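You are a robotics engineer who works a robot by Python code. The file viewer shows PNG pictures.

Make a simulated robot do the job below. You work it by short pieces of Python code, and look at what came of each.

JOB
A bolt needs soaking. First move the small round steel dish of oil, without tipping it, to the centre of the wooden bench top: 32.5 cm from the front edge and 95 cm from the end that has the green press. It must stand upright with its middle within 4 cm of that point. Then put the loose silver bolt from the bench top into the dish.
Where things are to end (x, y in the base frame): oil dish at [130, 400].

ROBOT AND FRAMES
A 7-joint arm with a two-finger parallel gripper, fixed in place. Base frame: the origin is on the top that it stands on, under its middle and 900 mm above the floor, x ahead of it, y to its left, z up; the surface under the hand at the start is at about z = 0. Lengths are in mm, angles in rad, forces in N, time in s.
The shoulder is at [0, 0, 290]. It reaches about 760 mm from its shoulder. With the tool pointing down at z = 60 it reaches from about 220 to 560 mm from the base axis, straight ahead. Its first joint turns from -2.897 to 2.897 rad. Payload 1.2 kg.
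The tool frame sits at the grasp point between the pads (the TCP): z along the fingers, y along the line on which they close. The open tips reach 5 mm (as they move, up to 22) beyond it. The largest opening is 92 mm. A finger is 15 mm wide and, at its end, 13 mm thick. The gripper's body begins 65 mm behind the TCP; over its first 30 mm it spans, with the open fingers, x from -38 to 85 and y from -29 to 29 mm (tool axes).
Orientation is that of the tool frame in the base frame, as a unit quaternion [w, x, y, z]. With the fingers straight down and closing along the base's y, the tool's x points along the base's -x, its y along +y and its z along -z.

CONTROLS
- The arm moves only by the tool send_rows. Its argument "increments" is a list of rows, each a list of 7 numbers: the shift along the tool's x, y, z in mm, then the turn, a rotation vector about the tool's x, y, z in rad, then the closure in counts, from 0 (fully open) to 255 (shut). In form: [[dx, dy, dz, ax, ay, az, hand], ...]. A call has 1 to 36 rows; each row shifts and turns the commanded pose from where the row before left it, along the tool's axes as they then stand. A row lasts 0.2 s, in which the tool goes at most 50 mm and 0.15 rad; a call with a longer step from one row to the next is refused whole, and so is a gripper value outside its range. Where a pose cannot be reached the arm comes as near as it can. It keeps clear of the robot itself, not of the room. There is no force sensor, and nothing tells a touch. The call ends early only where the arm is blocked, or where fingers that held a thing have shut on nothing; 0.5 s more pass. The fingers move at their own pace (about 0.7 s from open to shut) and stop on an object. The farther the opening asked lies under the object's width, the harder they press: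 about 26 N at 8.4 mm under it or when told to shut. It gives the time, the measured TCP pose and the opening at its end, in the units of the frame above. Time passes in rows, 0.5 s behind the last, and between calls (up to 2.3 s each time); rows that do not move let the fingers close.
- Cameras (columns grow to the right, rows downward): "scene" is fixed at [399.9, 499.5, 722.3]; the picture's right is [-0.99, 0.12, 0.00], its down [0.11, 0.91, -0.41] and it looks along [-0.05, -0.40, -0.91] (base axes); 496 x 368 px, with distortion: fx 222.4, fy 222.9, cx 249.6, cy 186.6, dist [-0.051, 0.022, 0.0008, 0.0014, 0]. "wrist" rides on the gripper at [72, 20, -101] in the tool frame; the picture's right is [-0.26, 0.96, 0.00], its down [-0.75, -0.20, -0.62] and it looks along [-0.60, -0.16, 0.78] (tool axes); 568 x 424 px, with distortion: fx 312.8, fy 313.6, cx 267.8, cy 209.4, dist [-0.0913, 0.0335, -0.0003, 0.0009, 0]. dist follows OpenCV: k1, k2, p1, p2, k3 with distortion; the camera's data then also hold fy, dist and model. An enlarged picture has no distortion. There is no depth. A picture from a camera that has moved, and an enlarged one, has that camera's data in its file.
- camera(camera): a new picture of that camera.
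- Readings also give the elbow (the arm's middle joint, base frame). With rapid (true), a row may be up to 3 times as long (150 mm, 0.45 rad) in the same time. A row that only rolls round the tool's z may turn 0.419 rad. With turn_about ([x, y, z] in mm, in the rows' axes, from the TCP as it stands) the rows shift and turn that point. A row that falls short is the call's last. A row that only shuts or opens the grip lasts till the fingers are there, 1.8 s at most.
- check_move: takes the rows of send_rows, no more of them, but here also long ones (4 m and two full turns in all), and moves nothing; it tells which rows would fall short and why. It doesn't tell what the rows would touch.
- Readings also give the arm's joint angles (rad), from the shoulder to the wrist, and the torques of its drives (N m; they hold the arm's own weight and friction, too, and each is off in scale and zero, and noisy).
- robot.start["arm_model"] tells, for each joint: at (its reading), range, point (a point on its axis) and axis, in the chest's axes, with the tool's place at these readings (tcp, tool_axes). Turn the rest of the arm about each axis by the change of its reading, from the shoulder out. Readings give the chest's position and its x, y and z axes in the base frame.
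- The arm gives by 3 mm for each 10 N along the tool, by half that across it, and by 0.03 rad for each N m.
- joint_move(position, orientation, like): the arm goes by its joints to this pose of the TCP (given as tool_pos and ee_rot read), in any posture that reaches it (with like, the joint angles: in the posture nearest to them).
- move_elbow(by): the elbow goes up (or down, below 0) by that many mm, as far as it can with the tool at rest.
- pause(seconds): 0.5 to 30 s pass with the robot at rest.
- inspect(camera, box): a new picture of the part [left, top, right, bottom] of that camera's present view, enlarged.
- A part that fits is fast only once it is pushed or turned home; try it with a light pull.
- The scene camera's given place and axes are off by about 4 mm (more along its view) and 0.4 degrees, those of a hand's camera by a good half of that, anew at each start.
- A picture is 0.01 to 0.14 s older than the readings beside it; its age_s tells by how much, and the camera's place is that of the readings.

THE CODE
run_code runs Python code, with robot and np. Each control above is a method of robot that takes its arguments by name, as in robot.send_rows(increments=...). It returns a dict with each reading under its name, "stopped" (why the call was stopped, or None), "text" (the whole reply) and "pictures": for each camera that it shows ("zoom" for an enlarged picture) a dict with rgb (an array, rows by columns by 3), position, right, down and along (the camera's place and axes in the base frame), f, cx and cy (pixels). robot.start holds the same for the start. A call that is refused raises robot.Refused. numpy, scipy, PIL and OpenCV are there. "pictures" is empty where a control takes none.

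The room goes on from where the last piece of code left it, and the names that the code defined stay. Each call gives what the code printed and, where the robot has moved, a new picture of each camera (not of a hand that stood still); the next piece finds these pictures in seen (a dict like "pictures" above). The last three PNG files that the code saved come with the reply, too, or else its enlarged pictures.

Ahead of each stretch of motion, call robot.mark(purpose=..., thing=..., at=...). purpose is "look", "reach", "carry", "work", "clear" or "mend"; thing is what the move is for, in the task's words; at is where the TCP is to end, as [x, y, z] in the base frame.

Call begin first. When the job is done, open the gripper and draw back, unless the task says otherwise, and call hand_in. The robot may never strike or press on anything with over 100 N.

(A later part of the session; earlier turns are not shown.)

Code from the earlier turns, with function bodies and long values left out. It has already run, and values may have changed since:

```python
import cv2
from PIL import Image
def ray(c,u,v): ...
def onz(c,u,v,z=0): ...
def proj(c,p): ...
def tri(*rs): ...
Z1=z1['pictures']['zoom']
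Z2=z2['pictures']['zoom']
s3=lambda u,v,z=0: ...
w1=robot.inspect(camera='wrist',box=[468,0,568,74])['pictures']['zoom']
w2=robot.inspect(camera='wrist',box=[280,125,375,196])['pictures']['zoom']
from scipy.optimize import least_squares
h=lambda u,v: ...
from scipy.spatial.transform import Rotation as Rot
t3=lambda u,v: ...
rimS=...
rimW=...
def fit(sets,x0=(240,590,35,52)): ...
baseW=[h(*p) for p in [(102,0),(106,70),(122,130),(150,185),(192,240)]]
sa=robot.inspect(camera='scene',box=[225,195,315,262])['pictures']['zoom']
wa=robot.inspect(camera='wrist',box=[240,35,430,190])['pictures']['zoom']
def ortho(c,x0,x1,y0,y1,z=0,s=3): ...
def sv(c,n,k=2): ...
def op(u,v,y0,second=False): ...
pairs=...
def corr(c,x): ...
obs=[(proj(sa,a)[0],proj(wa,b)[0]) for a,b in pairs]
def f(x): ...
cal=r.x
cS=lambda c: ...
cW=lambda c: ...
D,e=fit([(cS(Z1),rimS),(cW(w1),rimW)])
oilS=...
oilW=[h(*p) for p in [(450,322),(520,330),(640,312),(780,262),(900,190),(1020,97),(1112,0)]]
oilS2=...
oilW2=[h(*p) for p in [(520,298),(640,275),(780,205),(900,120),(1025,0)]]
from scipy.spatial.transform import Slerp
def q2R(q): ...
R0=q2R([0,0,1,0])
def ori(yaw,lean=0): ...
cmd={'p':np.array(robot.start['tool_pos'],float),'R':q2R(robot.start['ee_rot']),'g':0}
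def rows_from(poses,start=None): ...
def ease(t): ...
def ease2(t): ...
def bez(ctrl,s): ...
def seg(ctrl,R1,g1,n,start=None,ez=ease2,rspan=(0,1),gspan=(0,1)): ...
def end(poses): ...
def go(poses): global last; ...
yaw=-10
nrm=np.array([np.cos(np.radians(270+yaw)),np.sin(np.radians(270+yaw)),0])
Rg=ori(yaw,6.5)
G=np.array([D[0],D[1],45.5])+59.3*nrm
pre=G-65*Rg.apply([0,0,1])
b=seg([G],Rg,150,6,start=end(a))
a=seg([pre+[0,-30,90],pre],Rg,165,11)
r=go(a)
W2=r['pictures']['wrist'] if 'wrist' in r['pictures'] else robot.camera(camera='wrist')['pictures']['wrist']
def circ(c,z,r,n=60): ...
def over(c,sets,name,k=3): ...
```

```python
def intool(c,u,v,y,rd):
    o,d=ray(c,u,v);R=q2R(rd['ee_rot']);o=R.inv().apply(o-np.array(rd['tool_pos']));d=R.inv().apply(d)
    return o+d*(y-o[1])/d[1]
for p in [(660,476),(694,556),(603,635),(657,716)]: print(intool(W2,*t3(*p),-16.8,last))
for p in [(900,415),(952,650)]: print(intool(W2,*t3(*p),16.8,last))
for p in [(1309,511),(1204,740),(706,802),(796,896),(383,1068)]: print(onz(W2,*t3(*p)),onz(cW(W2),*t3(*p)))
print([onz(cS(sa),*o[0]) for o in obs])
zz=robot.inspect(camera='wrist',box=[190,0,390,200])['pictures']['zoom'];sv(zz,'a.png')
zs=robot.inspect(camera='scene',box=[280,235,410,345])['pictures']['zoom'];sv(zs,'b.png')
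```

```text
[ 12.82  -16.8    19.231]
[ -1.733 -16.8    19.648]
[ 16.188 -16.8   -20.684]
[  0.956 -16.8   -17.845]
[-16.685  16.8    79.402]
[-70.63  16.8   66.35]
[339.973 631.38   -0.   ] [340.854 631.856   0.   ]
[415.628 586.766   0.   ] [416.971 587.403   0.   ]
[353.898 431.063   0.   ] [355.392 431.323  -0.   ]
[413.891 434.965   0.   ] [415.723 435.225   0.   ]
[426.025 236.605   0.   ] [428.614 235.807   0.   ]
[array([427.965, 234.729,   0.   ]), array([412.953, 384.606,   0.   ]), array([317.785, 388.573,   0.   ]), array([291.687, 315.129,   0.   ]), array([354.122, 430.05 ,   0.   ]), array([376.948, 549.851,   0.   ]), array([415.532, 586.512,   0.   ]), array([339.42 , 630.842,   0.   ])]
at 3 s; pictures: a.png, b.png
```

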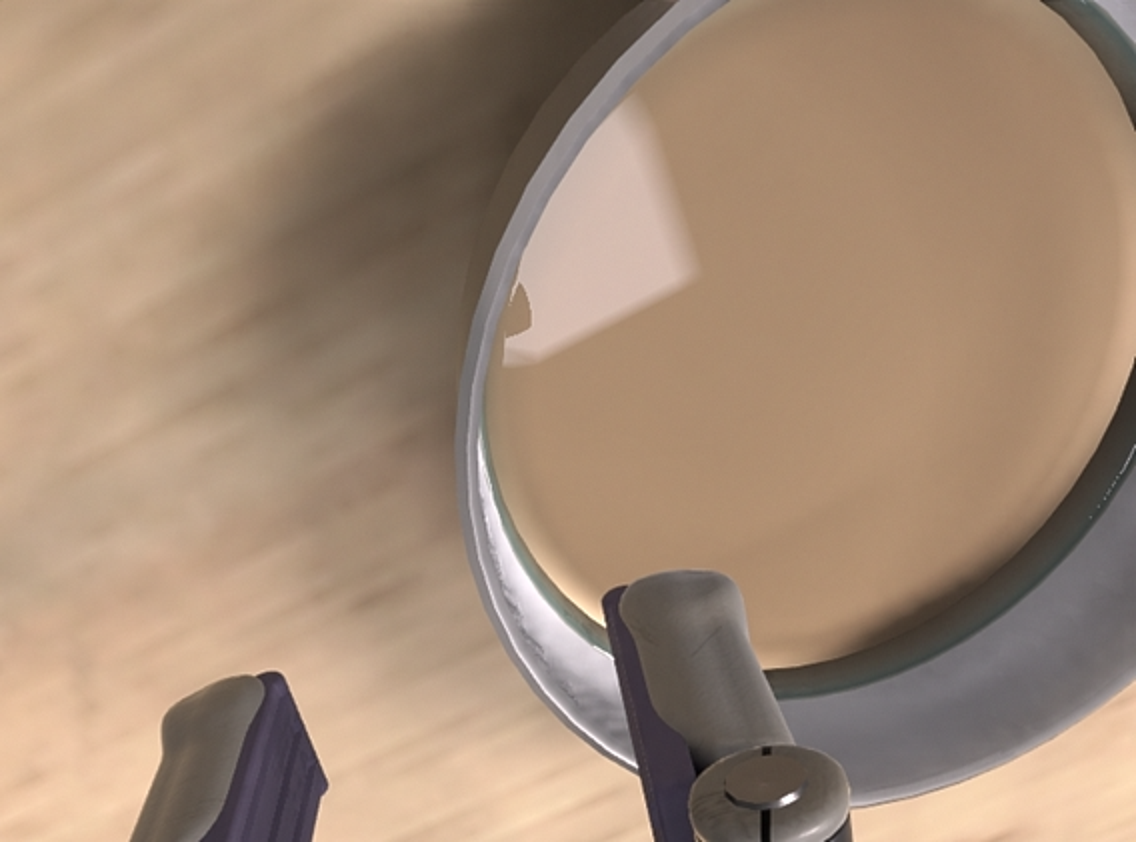

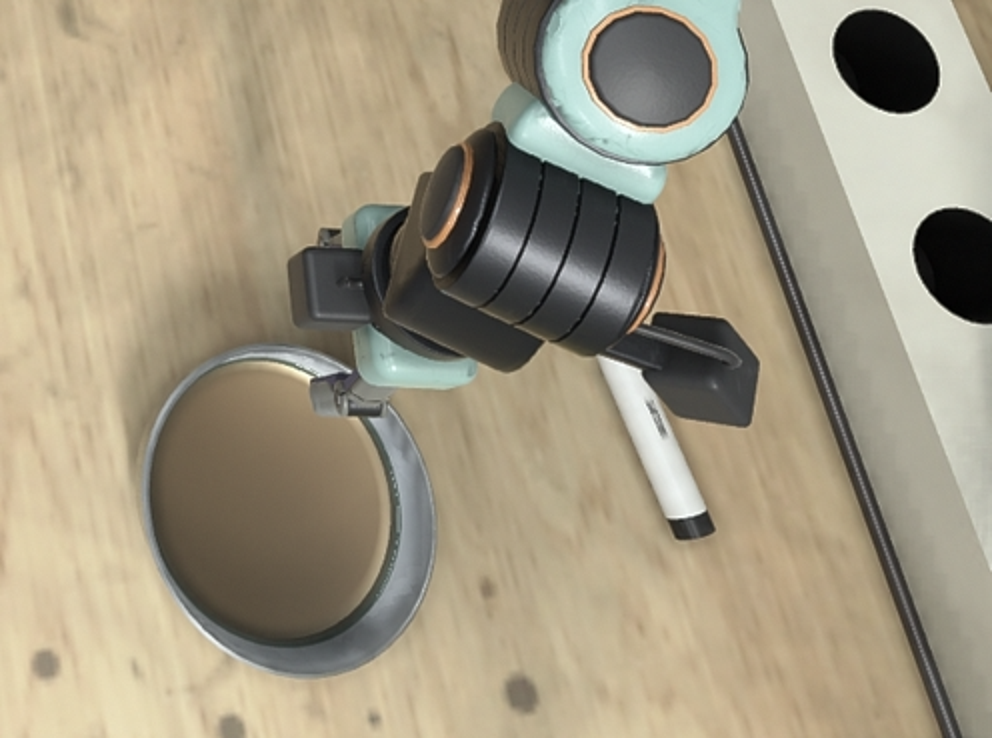

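```python
G=np.array([D[0],D[1],45.0])+59.0*nrm
robot.mark(purpose='reach',thing='oil dish',at=G.tolist())
b=seg([G],Rg,195,6)
b+=[(G,Rg,255),(G,Rg,255)]
r=go(b)
W3=r['pictures']['wrist']
over(W3,[(circ(D,D[2],D[3]),(255,0,0)),(circ(D,20,54.1),(0,255,0))],'a.png')
zs=robot.inspect(camera='scene',box=[275,265,375,345])['pictures']['zoom']
over(cS(zs),[(circ(D,D[2],D[3]),(255,0,0))],'b.png',2)
```

```text
time_s: 5.1
tool_pos: [223.1, 524.0, 44.8]
ee_rot: [0.004, 0.086, 0.995, 0.056]
width: 4.8
joint angles: [-1.138, 1.36, 0.12, 0.628, 0.176, 1.042, 1.173]
joint torques: [0.51, -10.07, 0.6, -3.21, 0.1, -0.18, 0.07]
elbow: [118.6, 264.7, 320.7]
joints allow a turn about the tool's z of: [2.269, -5.061]
chest position: [0.0, -0.1, 289.6]
chest axes: [[1.0, 0.0, 0.0], [0.0, 1.0, 0.0], [0.0, 0.0, 1.0]]
cmd [223.692 522.758  45.   ] rot err deg [-0.048  0.106  0.126]
Traceback (most recent call last):
  File "code9", line 7, in <module>
    W3=r['pictures']['wrist']
       ~~~~~~~~~~~~~^^^^^^^^^
KeyError: 'wrist'
at 5 s; pictures: scene, wrist
```

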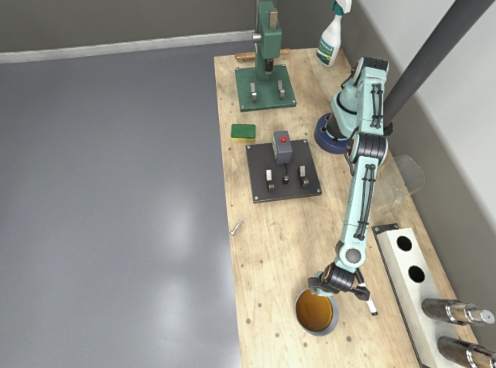

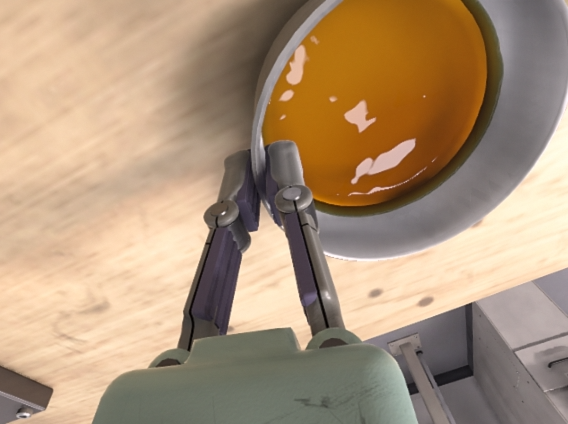

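```python
W3=robot.camera(camera='wrist')['pictures']['wrist']
over(W3,[(circ(D,D[2],D[3]),(255,0,0)),(circ(D,20,54.1),(0,255,0))],'a.png')
zs=robot.inspect(camera='scene',box=[275,265,375,345])['pictures']['zoom']
over(cS(zs),[(circ(D,D[2],D[3]),(255,0,0))],'b.png',3)
```

```text
at 6 s; pictures: a.png, b.png
```

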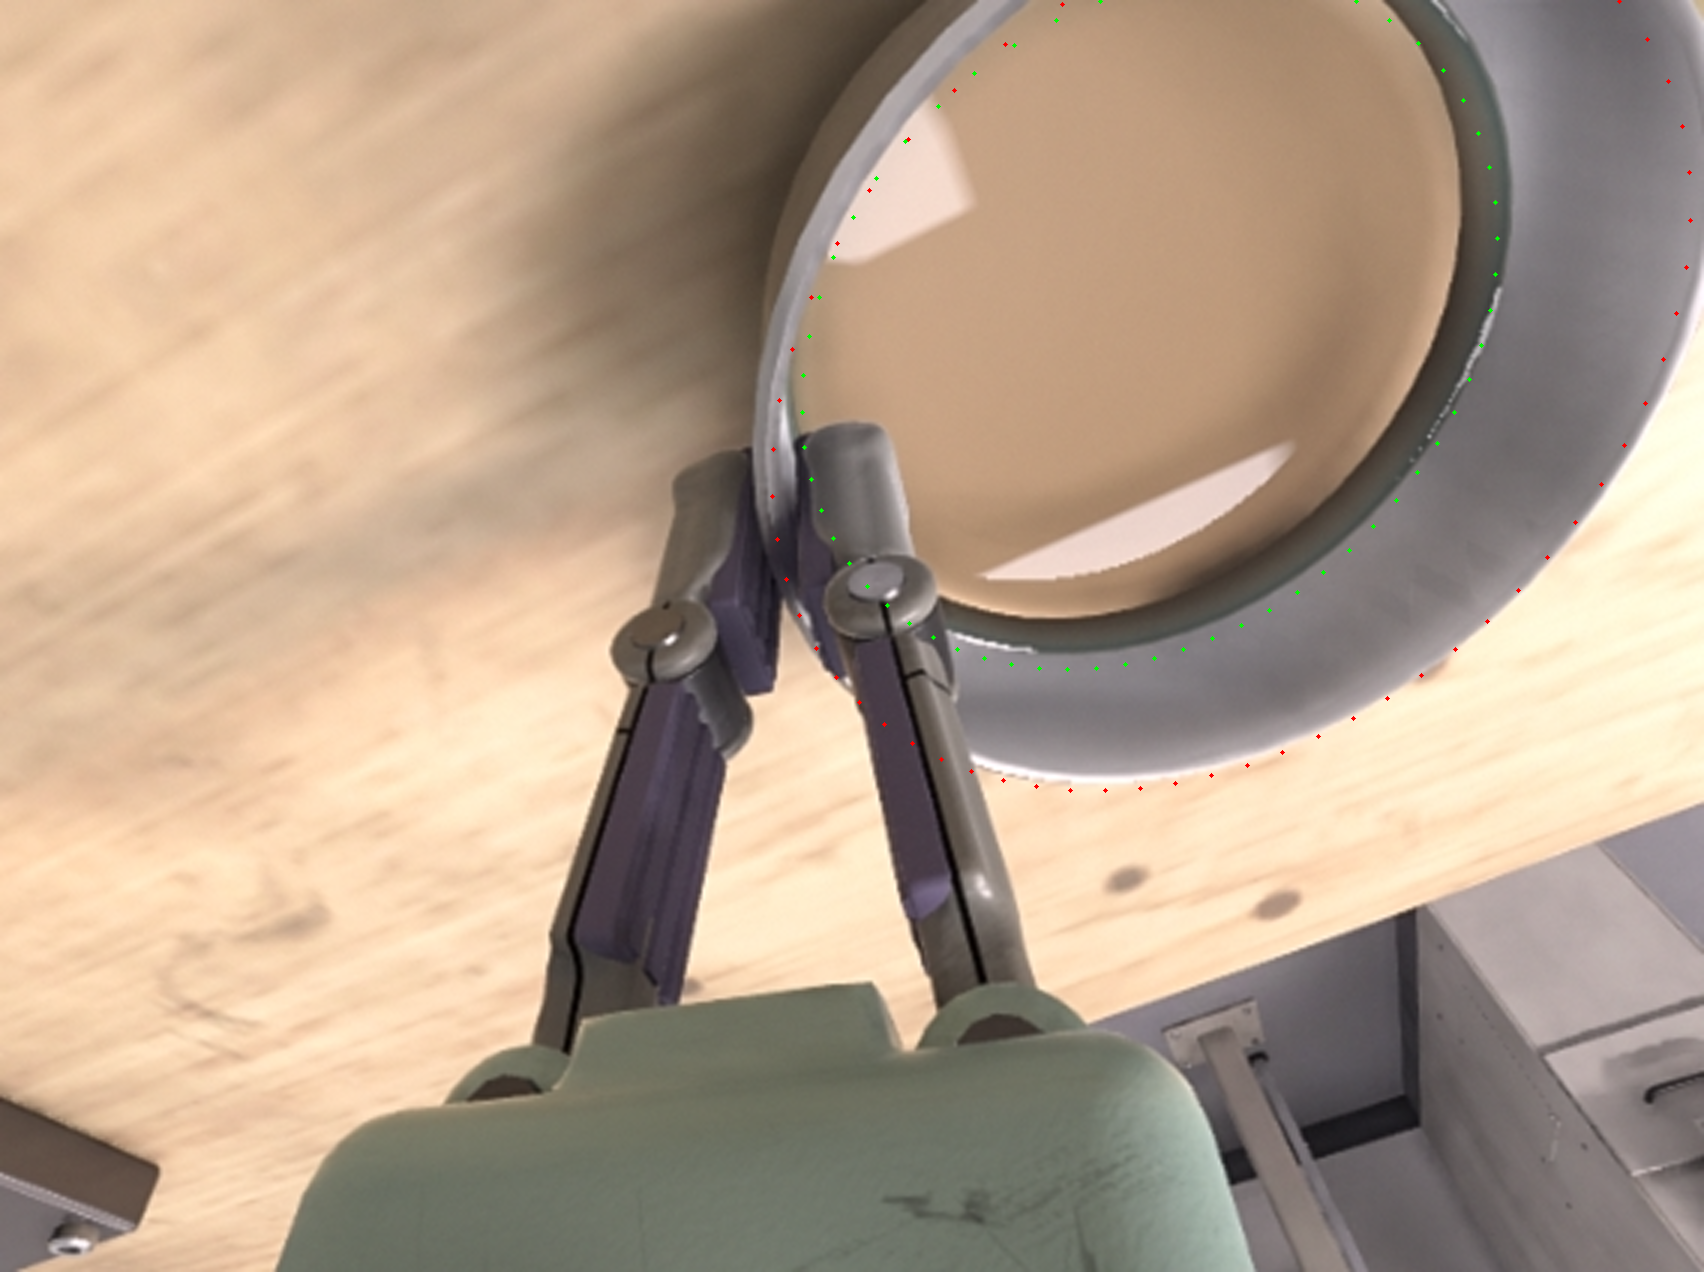

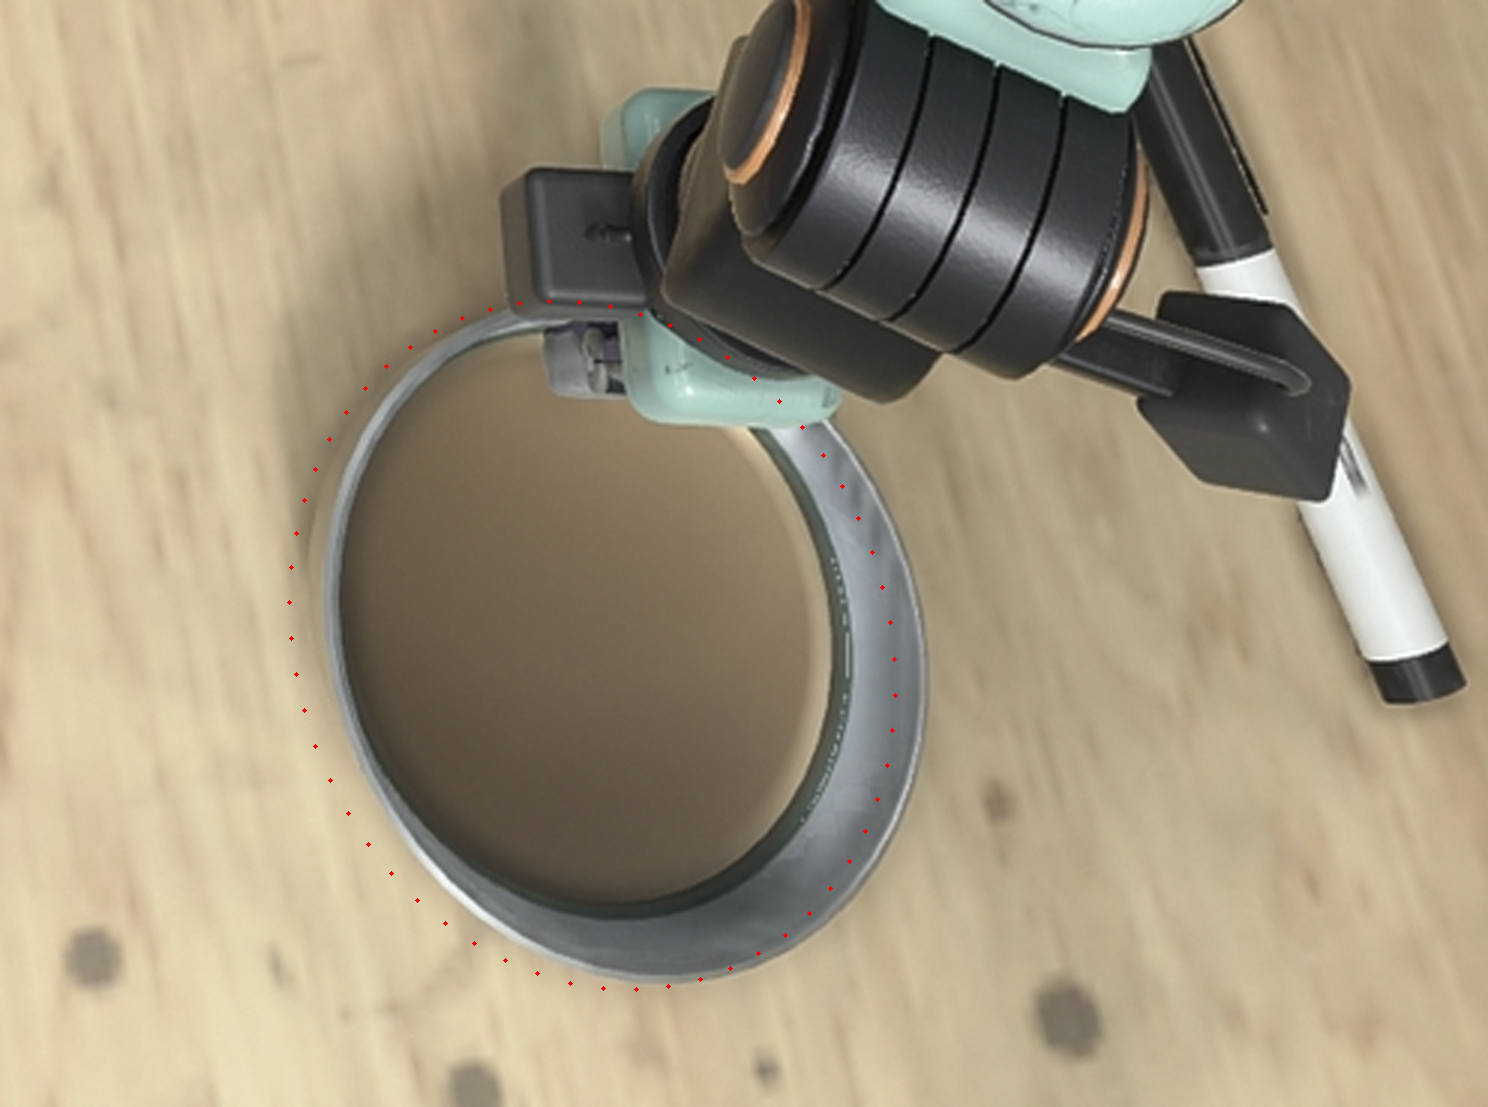

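```python
def fit3(sets,x0,rad=60.4):
    def f(x):
        n=np.array([x[3],x[4],1.]);n/=np.linalg.norm(n);out=[]
        for c,pts in sets:
            for u,v in pts:
                o,d=ray(c,u,v);p=o+d*((x[:3]-o)@n)/(d@n);out.append(np.linalg.norm(p-x[:3])-rad)
        return np.array(out)
    r=least_squares(f,[*x0,0,0]);return r.x[:3],np.degrees(np.arctan(r.x[3:])),np.std(r.fun)
rw=[t3(*p) for p in [(978,0),(890,90),(826,182),(782,275),(758,380),(754,490),(775,590),(1000,771),(1100,783),(1250,757),(1400,690),(1530,575),(1620,460),(1680,340),(1700,70),(1668,0)]]
rs=[t3(*p) for p in [(500,315),(420,358),(360,432),(330,520),(325,620),(345,720),(395,825),(480,920),(570,969),(660,984),(760,956),(850,880),(910,780),(928,670),(912,570),(870,480),(830,428)]]
print(fit3([(W3,rw),(cS(zs),rs)],D[:3]));print(fit3([(W3,rw)],D[:3]));print(fit3([(cW(W3),rw),(cS(zs),rs)],D[:3]))
```

```text
(array([228.094, 580.576,  46.883]), array([-1.41 ,  0.068]), np.float64(0.5760871231451169))
(array([229.017, 580.404,  46.422]), array([-1.03 , -0.698]), np.float64(0.29884038622363374))
(array([228.336, 580.779,  47.188]), array([-1.287,  0.257]), np.float64(0.6468213048286892))
at 6 s; pictures: none, as the robot has not moved
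```

```python
T=np.array([130-4.9,400-57.7,45.0])
robot.mark(purpose='carry',thing='oil dish',at=T.tolist())
up=G+[-2,-4,24]
r=go(seg([G+[0,0,16],up],Rg,255,6))
W4=robot.camera(camera='wrist')['pictures']['wrist']
C=np.array([228.6,580.5,46.6])+up-G
over(W4,[(circ(C,C[2],D[3]),(255,0,0))],'a.png')
zs4=robot.inspect(camera='scene',box=[275,265,375,345])['pictures']['zoom']
over(cS(zs4),[(circ(C,C[2],D[3]),(255,0,0))],'b.png',3)
```

```text
time_s: 7.4
tool_pos: [222.6, 519.6, 69.9]
ee_rot: [0.003, 0.086, 0.995, 0.056]
width: 4.8
joint angles: [-1.129, 1.269, 0.133, 0.73, 0.19, 1.03, 1.168]
joint torques: [0.77, -11.7, 0.76, -3.76, 0.06, -0.31, 0.01]
elbow: [119.9, 262.4, 346.4]
joints allow a turn about the tool's z of: [2.443, -5.061]
chest position: [0.0, -0.1, 289.6]
chest axes: [[1.0, 0.0, 0.0], [0.0, 1.0, 0.0], [0.0, 0.0, 1.0]]
cmd [221.692 518.758  69.   ] rot err deg [-0.038  0.22   0.132]
at 7 s; pictures: scene, wrist, a.png, b.png
```

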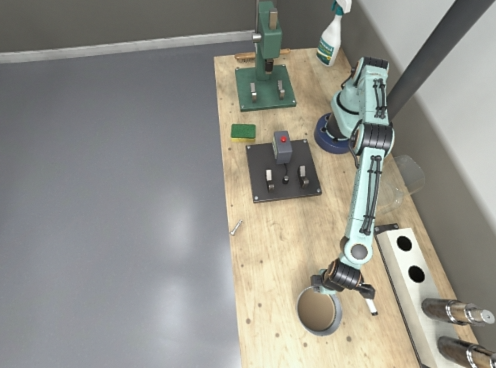

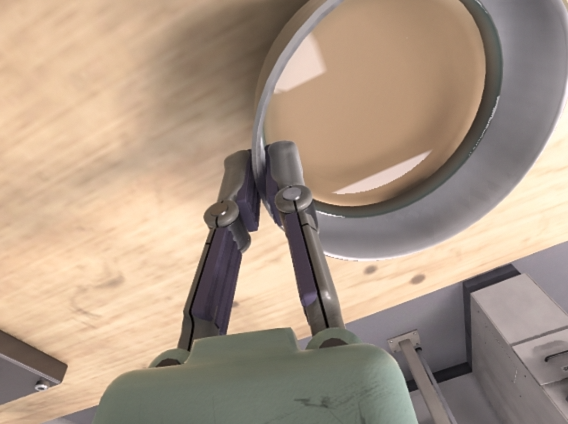

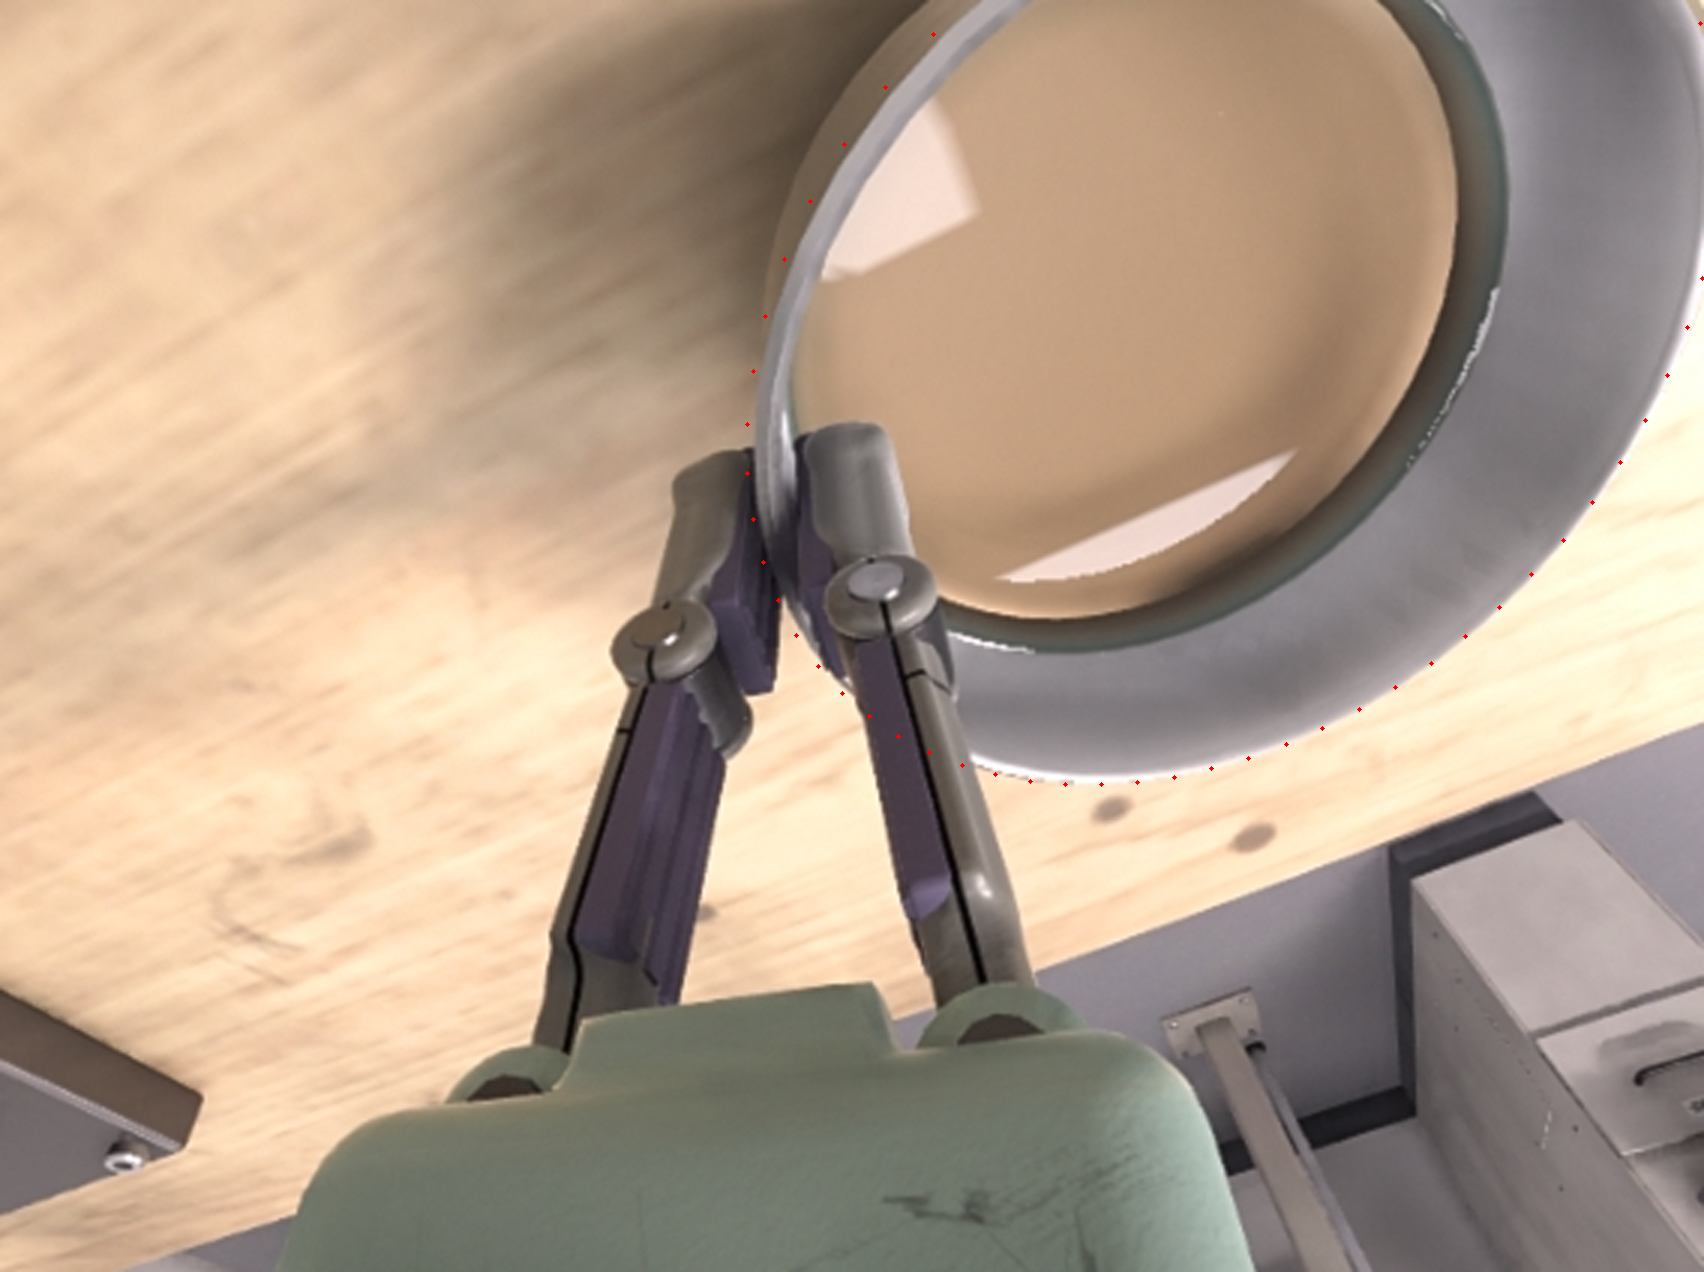

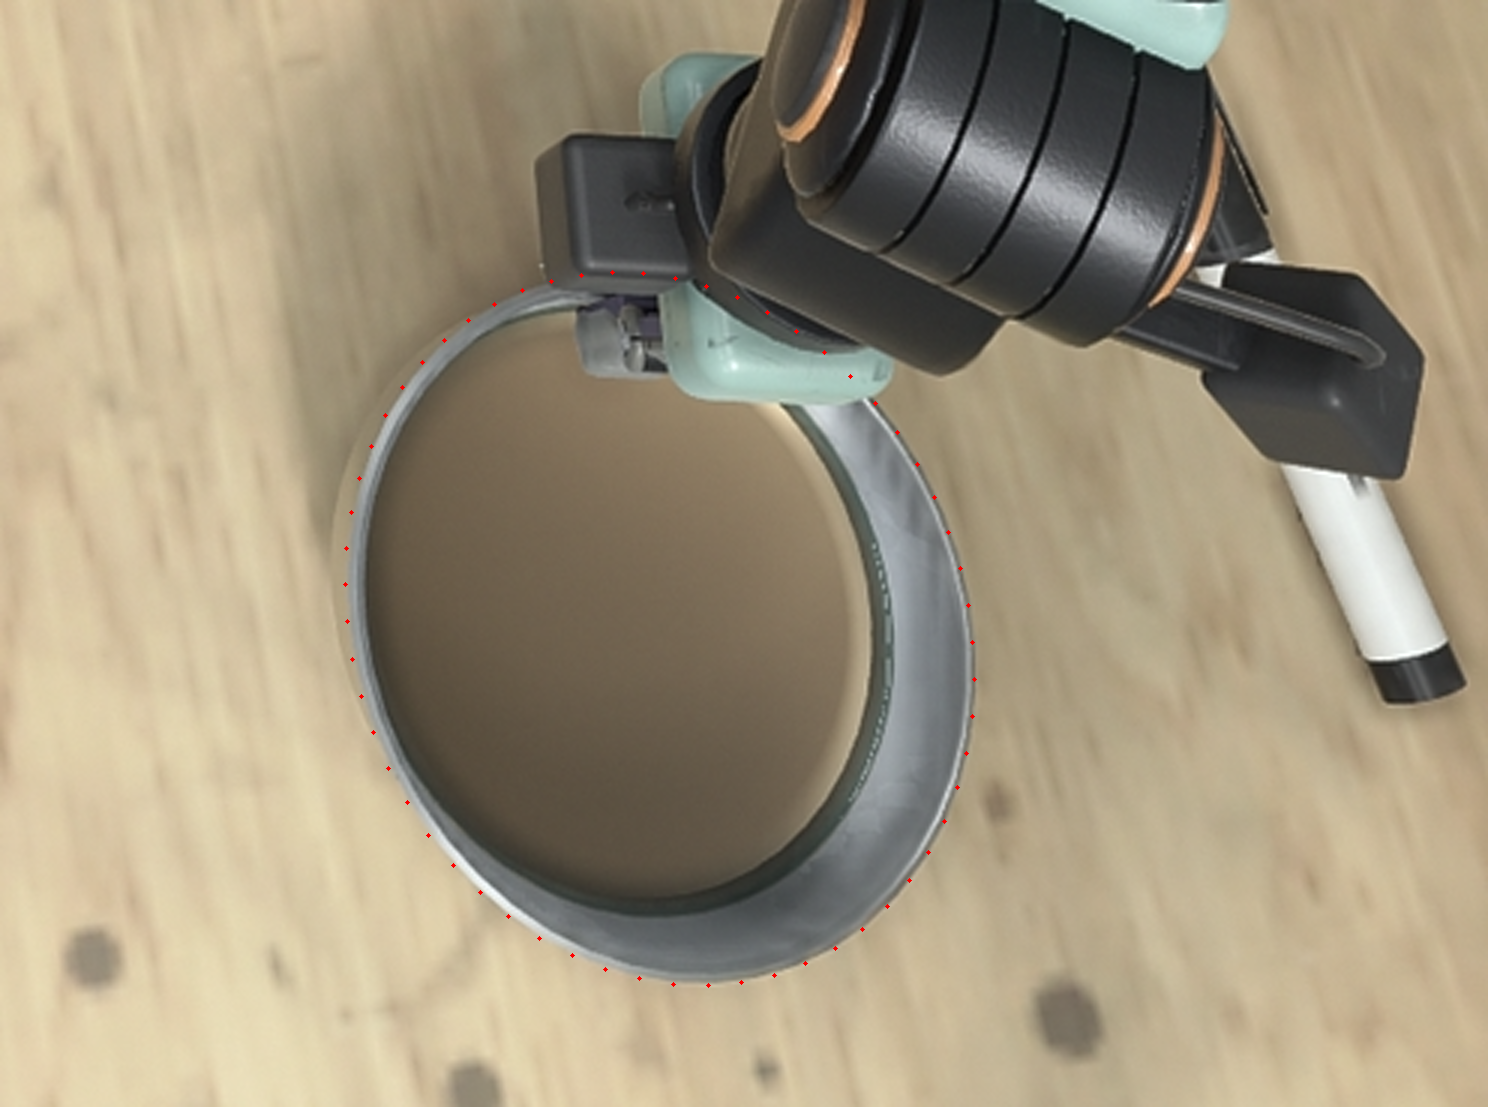

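```python
T=np.array([130-5.2,400-57.7,44.2])
robot.mark(purpose='carry',thing='oil dish',at=T.tolist())
c=seg([(up+T)/2+[0,0,18],T+[0,0,30],T+[0,0,30],T+[0,0,26],T],Rg,255,19,ez=ease)
print(np.array([p[0] for p in c]))
ck=robot.check_move(increments=rows_from(c))['text'];print(ck)
assert 'every row is in reach' in ck
r=go(c)
W5=robot.camera(camera='wrist')['pictures']['wrist']
C=np.array([130,400,45.])
over(W5,[(circ(C,C[2],D[3]),(255,0,0))],'a.png')
zs5=robot.inspect(camera='scene',box=[285,195,395,280])['pictures']['zoom']
over(cS(zs5),[(circ(C,C[2],D[3]),(255,0,0))],'b.png',3)
```

```text
[[221.547 518.495  69.017]
 [220.629 516.823  69.122]
 [218.405 512.772  69.369]
 [214.574 505.795  69.774]
 [209.04  495.716  70.314]
 [201.877 482.672  70.942]
 [193.301 467.054  71.6  ]
 [183.637 449.453  72.229]
 [173.288 430.606  72.774]
 [162.704 411.331  73.177]
 [152.352 392.478  73.366]
 [142.684 374.87   73.201]
 [134.114 359.263  72.312]
 [127.186 346.646  68.92 ]
 [124.9   342.482  59.005]
 [124.803 342.305  51.039]
 [124.8   342.3    46.41 ]
 [124.8   342.3    44.5  ]
 [124.8   342.3    44.2  ]]
every row is in reach
time_s: 11.4
tool_pos: [124.5, 342.2, 46.1]
ee_rot: [0.004, 0.086, 0.995, 0.057]
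width: 4.8
joint angles: [-1.028, 0.764, 0.246, 2.033, 0.148, 0.244, 1.328]
joint torques: [0.53, -6.28, 1.0, -1.8, -0.02, -0.11, 0.04]
elbow: [107.4, 192.1, 478.8]
joints allow a turn about the tool's z of: [1.745, -3.665]
chest position: [0.0, -0.1, 289.6]
chest axes: [[1.0, 0.0, 0.0], [0.0, 1.0, 0.0], [0.0, 0.0, 1.0]]
cmd [124.8 342.3  44.2] rot err deg [0.066 0.096 0.126]
at 11 s; pictures: scene, wrist, a.png, b.png
```

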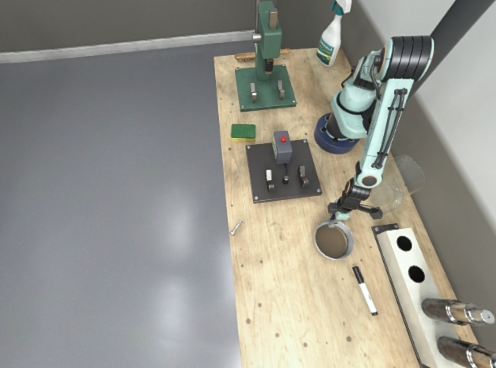

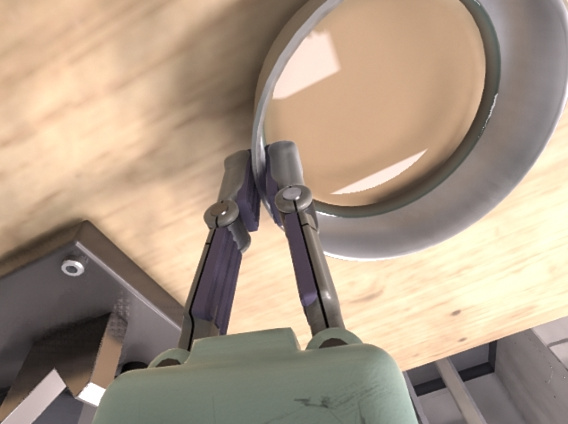

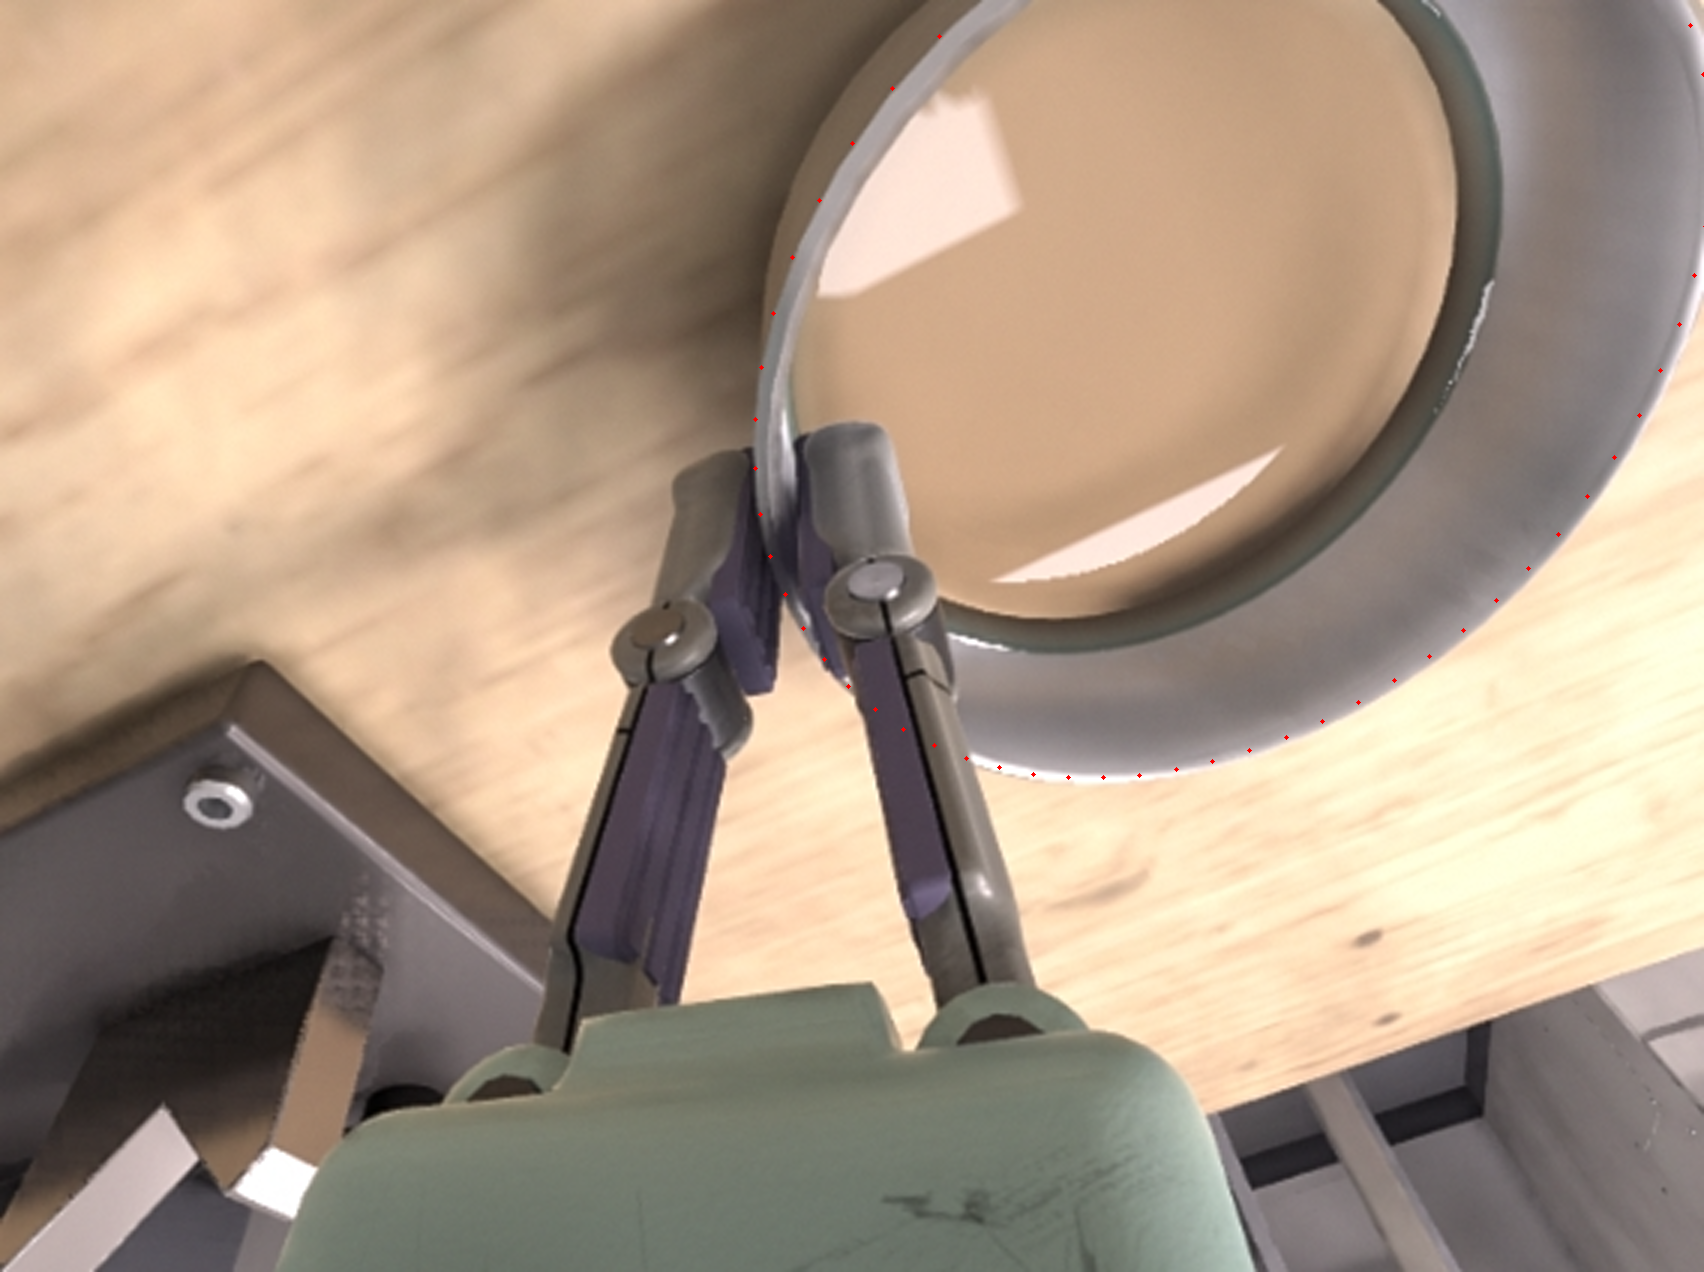

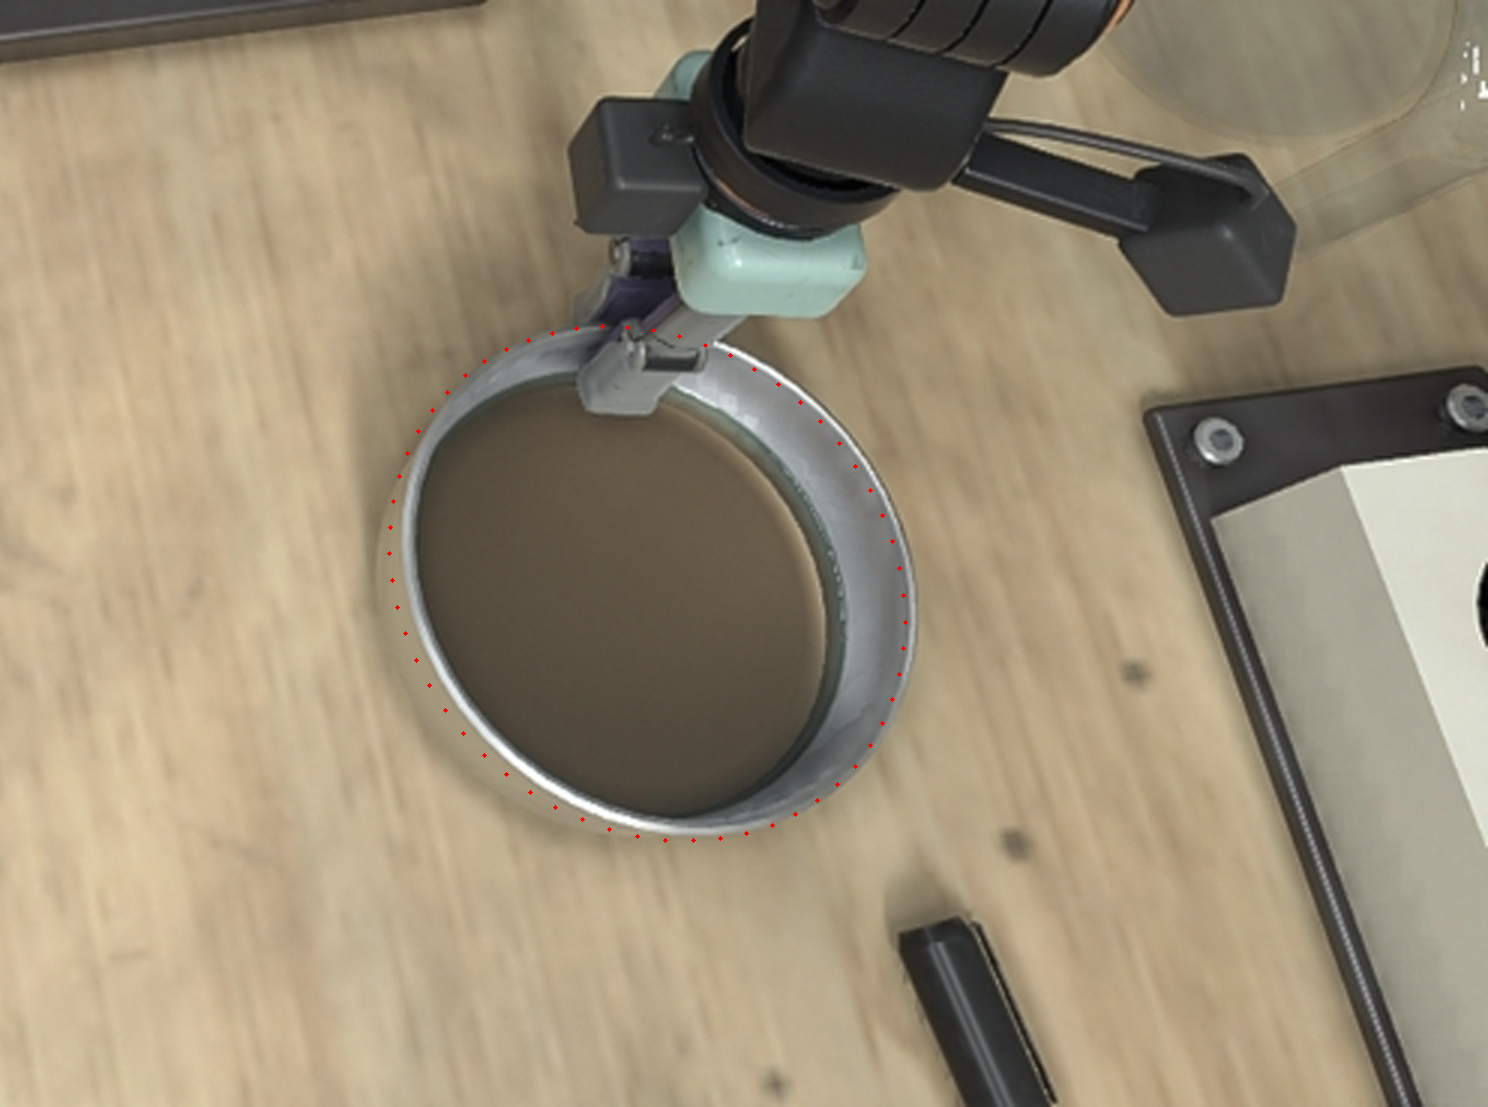

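```python
out=T-42*Rg.apply([0,0,1])
robot.mark(purpose='clear',thing='oil dish',at=out.tolist())
d=[(T,Rg,180)]
d+=seg([out],Rg,180,4,start=end(d))
r=go(d)
tip=np.array([401.6,291.9,5.6]);head=np.array([435.4,334.0,9.1])
ax=(head-tip)[:2];byaw=np.degrees(np.arctan2(ax[1],ax[0]))
B=tip+0.6*(head-tip);B[2]=24
Rb=ori(byaw);preB=B+[0,0,45]
e=seg([out+[0,0,35],preB+[-20,0,55],preB],Rb,165,12,rspan=(0.05,0.92))
ck=robot.check_move(increments=rows_from(e+seg([B],Rb,165,4,start=end(e))))['text'];print(ck)
print(np.linalg.norm(np.array(rows_from(e))[:,:3],axis=1),np.linalg.norm(np.array(rows_from(e))[:,3:6],axis=1))
n=12
while np.linalg.norm(np.array(rows_from(e))[:,3:6],axis=1).max()>0.148:
    n+=1;e=seg([out+[0,0,35],preB+[-20,0,55],preB],Rb,165,n,rspan=(0.05,0.92))
assert 'every row is in reach' in ck and r['width']>20 and not r['stopped']
robot.mark(purpose='reach',thing='silver bolt',at=B.tolist())
r=go(e)
W6=robot.camera(camera='wrist')['pictures']['wrist']
over(W6,[(np.array([tip,head]),(255,0,0))],'a.png')
uv=proj(W6,(tip+head)/2)[0]
w6=robot.inspect(camera='wrist',box=[int(uv[0]-80),int(uv[1]-60),int(uv[0]+80),int(uv[1]+60)])['pictures']['zoom']
over(w6,[(np.array([tip,head]),(255,0,0))],'b.png',2)
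zs6=robot.inspect(camera='scene',box=[293,208,377,272])['pictures']['zoom']
over(cS(zs6),[(circ(C,C[2],D[3]),(255,0,0))],'c.png',3)
```

```text
time_s: 13.4
tool_pos: [123.3, 337.0, 86.5]
ee_rot: [0.004, 0.086, 0.995, 0.057]
width: 26.9
joint angles: [-1.007, 0.63, 0.267, 2.068, 0.14, 0.344, 1.333]
joint torques: [0.55, -6.63, 1.06, -1.39, 0.02, -0.02, 0.05]
elbow: [96.5, 163.4, 508.4]
joints allow a turn about the tool's z of: [1.745, -4.363]
chest position: [0.0, -0.1, 289.6]
chest axes: [[1.0, 0.0, 0.0], [0.0, 1.0, 0.0], [0.0, 0.0, 1.0]]
cmd [123.974 337.618  85.93 ] rot err deg [0.066 0.096 0.126]
every row is in reach
[ 5.284 15.646 25.119 32.765 38.161 40.954 40.952 38.157 32.752 25.09
 15.701  5.379] [0.    0.021 0.098 0.128 0.149 0.16  0.16  0.149 0.128 0.082 0.    0.   ]
time_s: 16.6
tool_pos: [421.9, 318.2, 69.6]
ee_rot: [-0.001, -0.434, 0.901, 0.001]
width: 32.7
joint angles: [-0.67, 1.18, -0.112, 0.913, -0.215, 1.045, -0.084]
joint torques: [0.38, -9.53, 0.17, -2.65, 0.18, -0.08, 0.05]
elbow: [222.7, 171.4, 372.0]
joints allow a turn about the tool's z of: [4.363, -3.84]
chest position: [0.0, -0.1, 289.6]
chest axes: [[1.0, 0.0, 0.0], [0.0, 1.0, 0.0], [0.0, 0.0, 1.0]]
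cmd [421.88 317.16  69.  ] rot err deg [0.054 0.153 0.198]
at 17 s; pictures: scene, wrist, a.png, b.png, c.png
```

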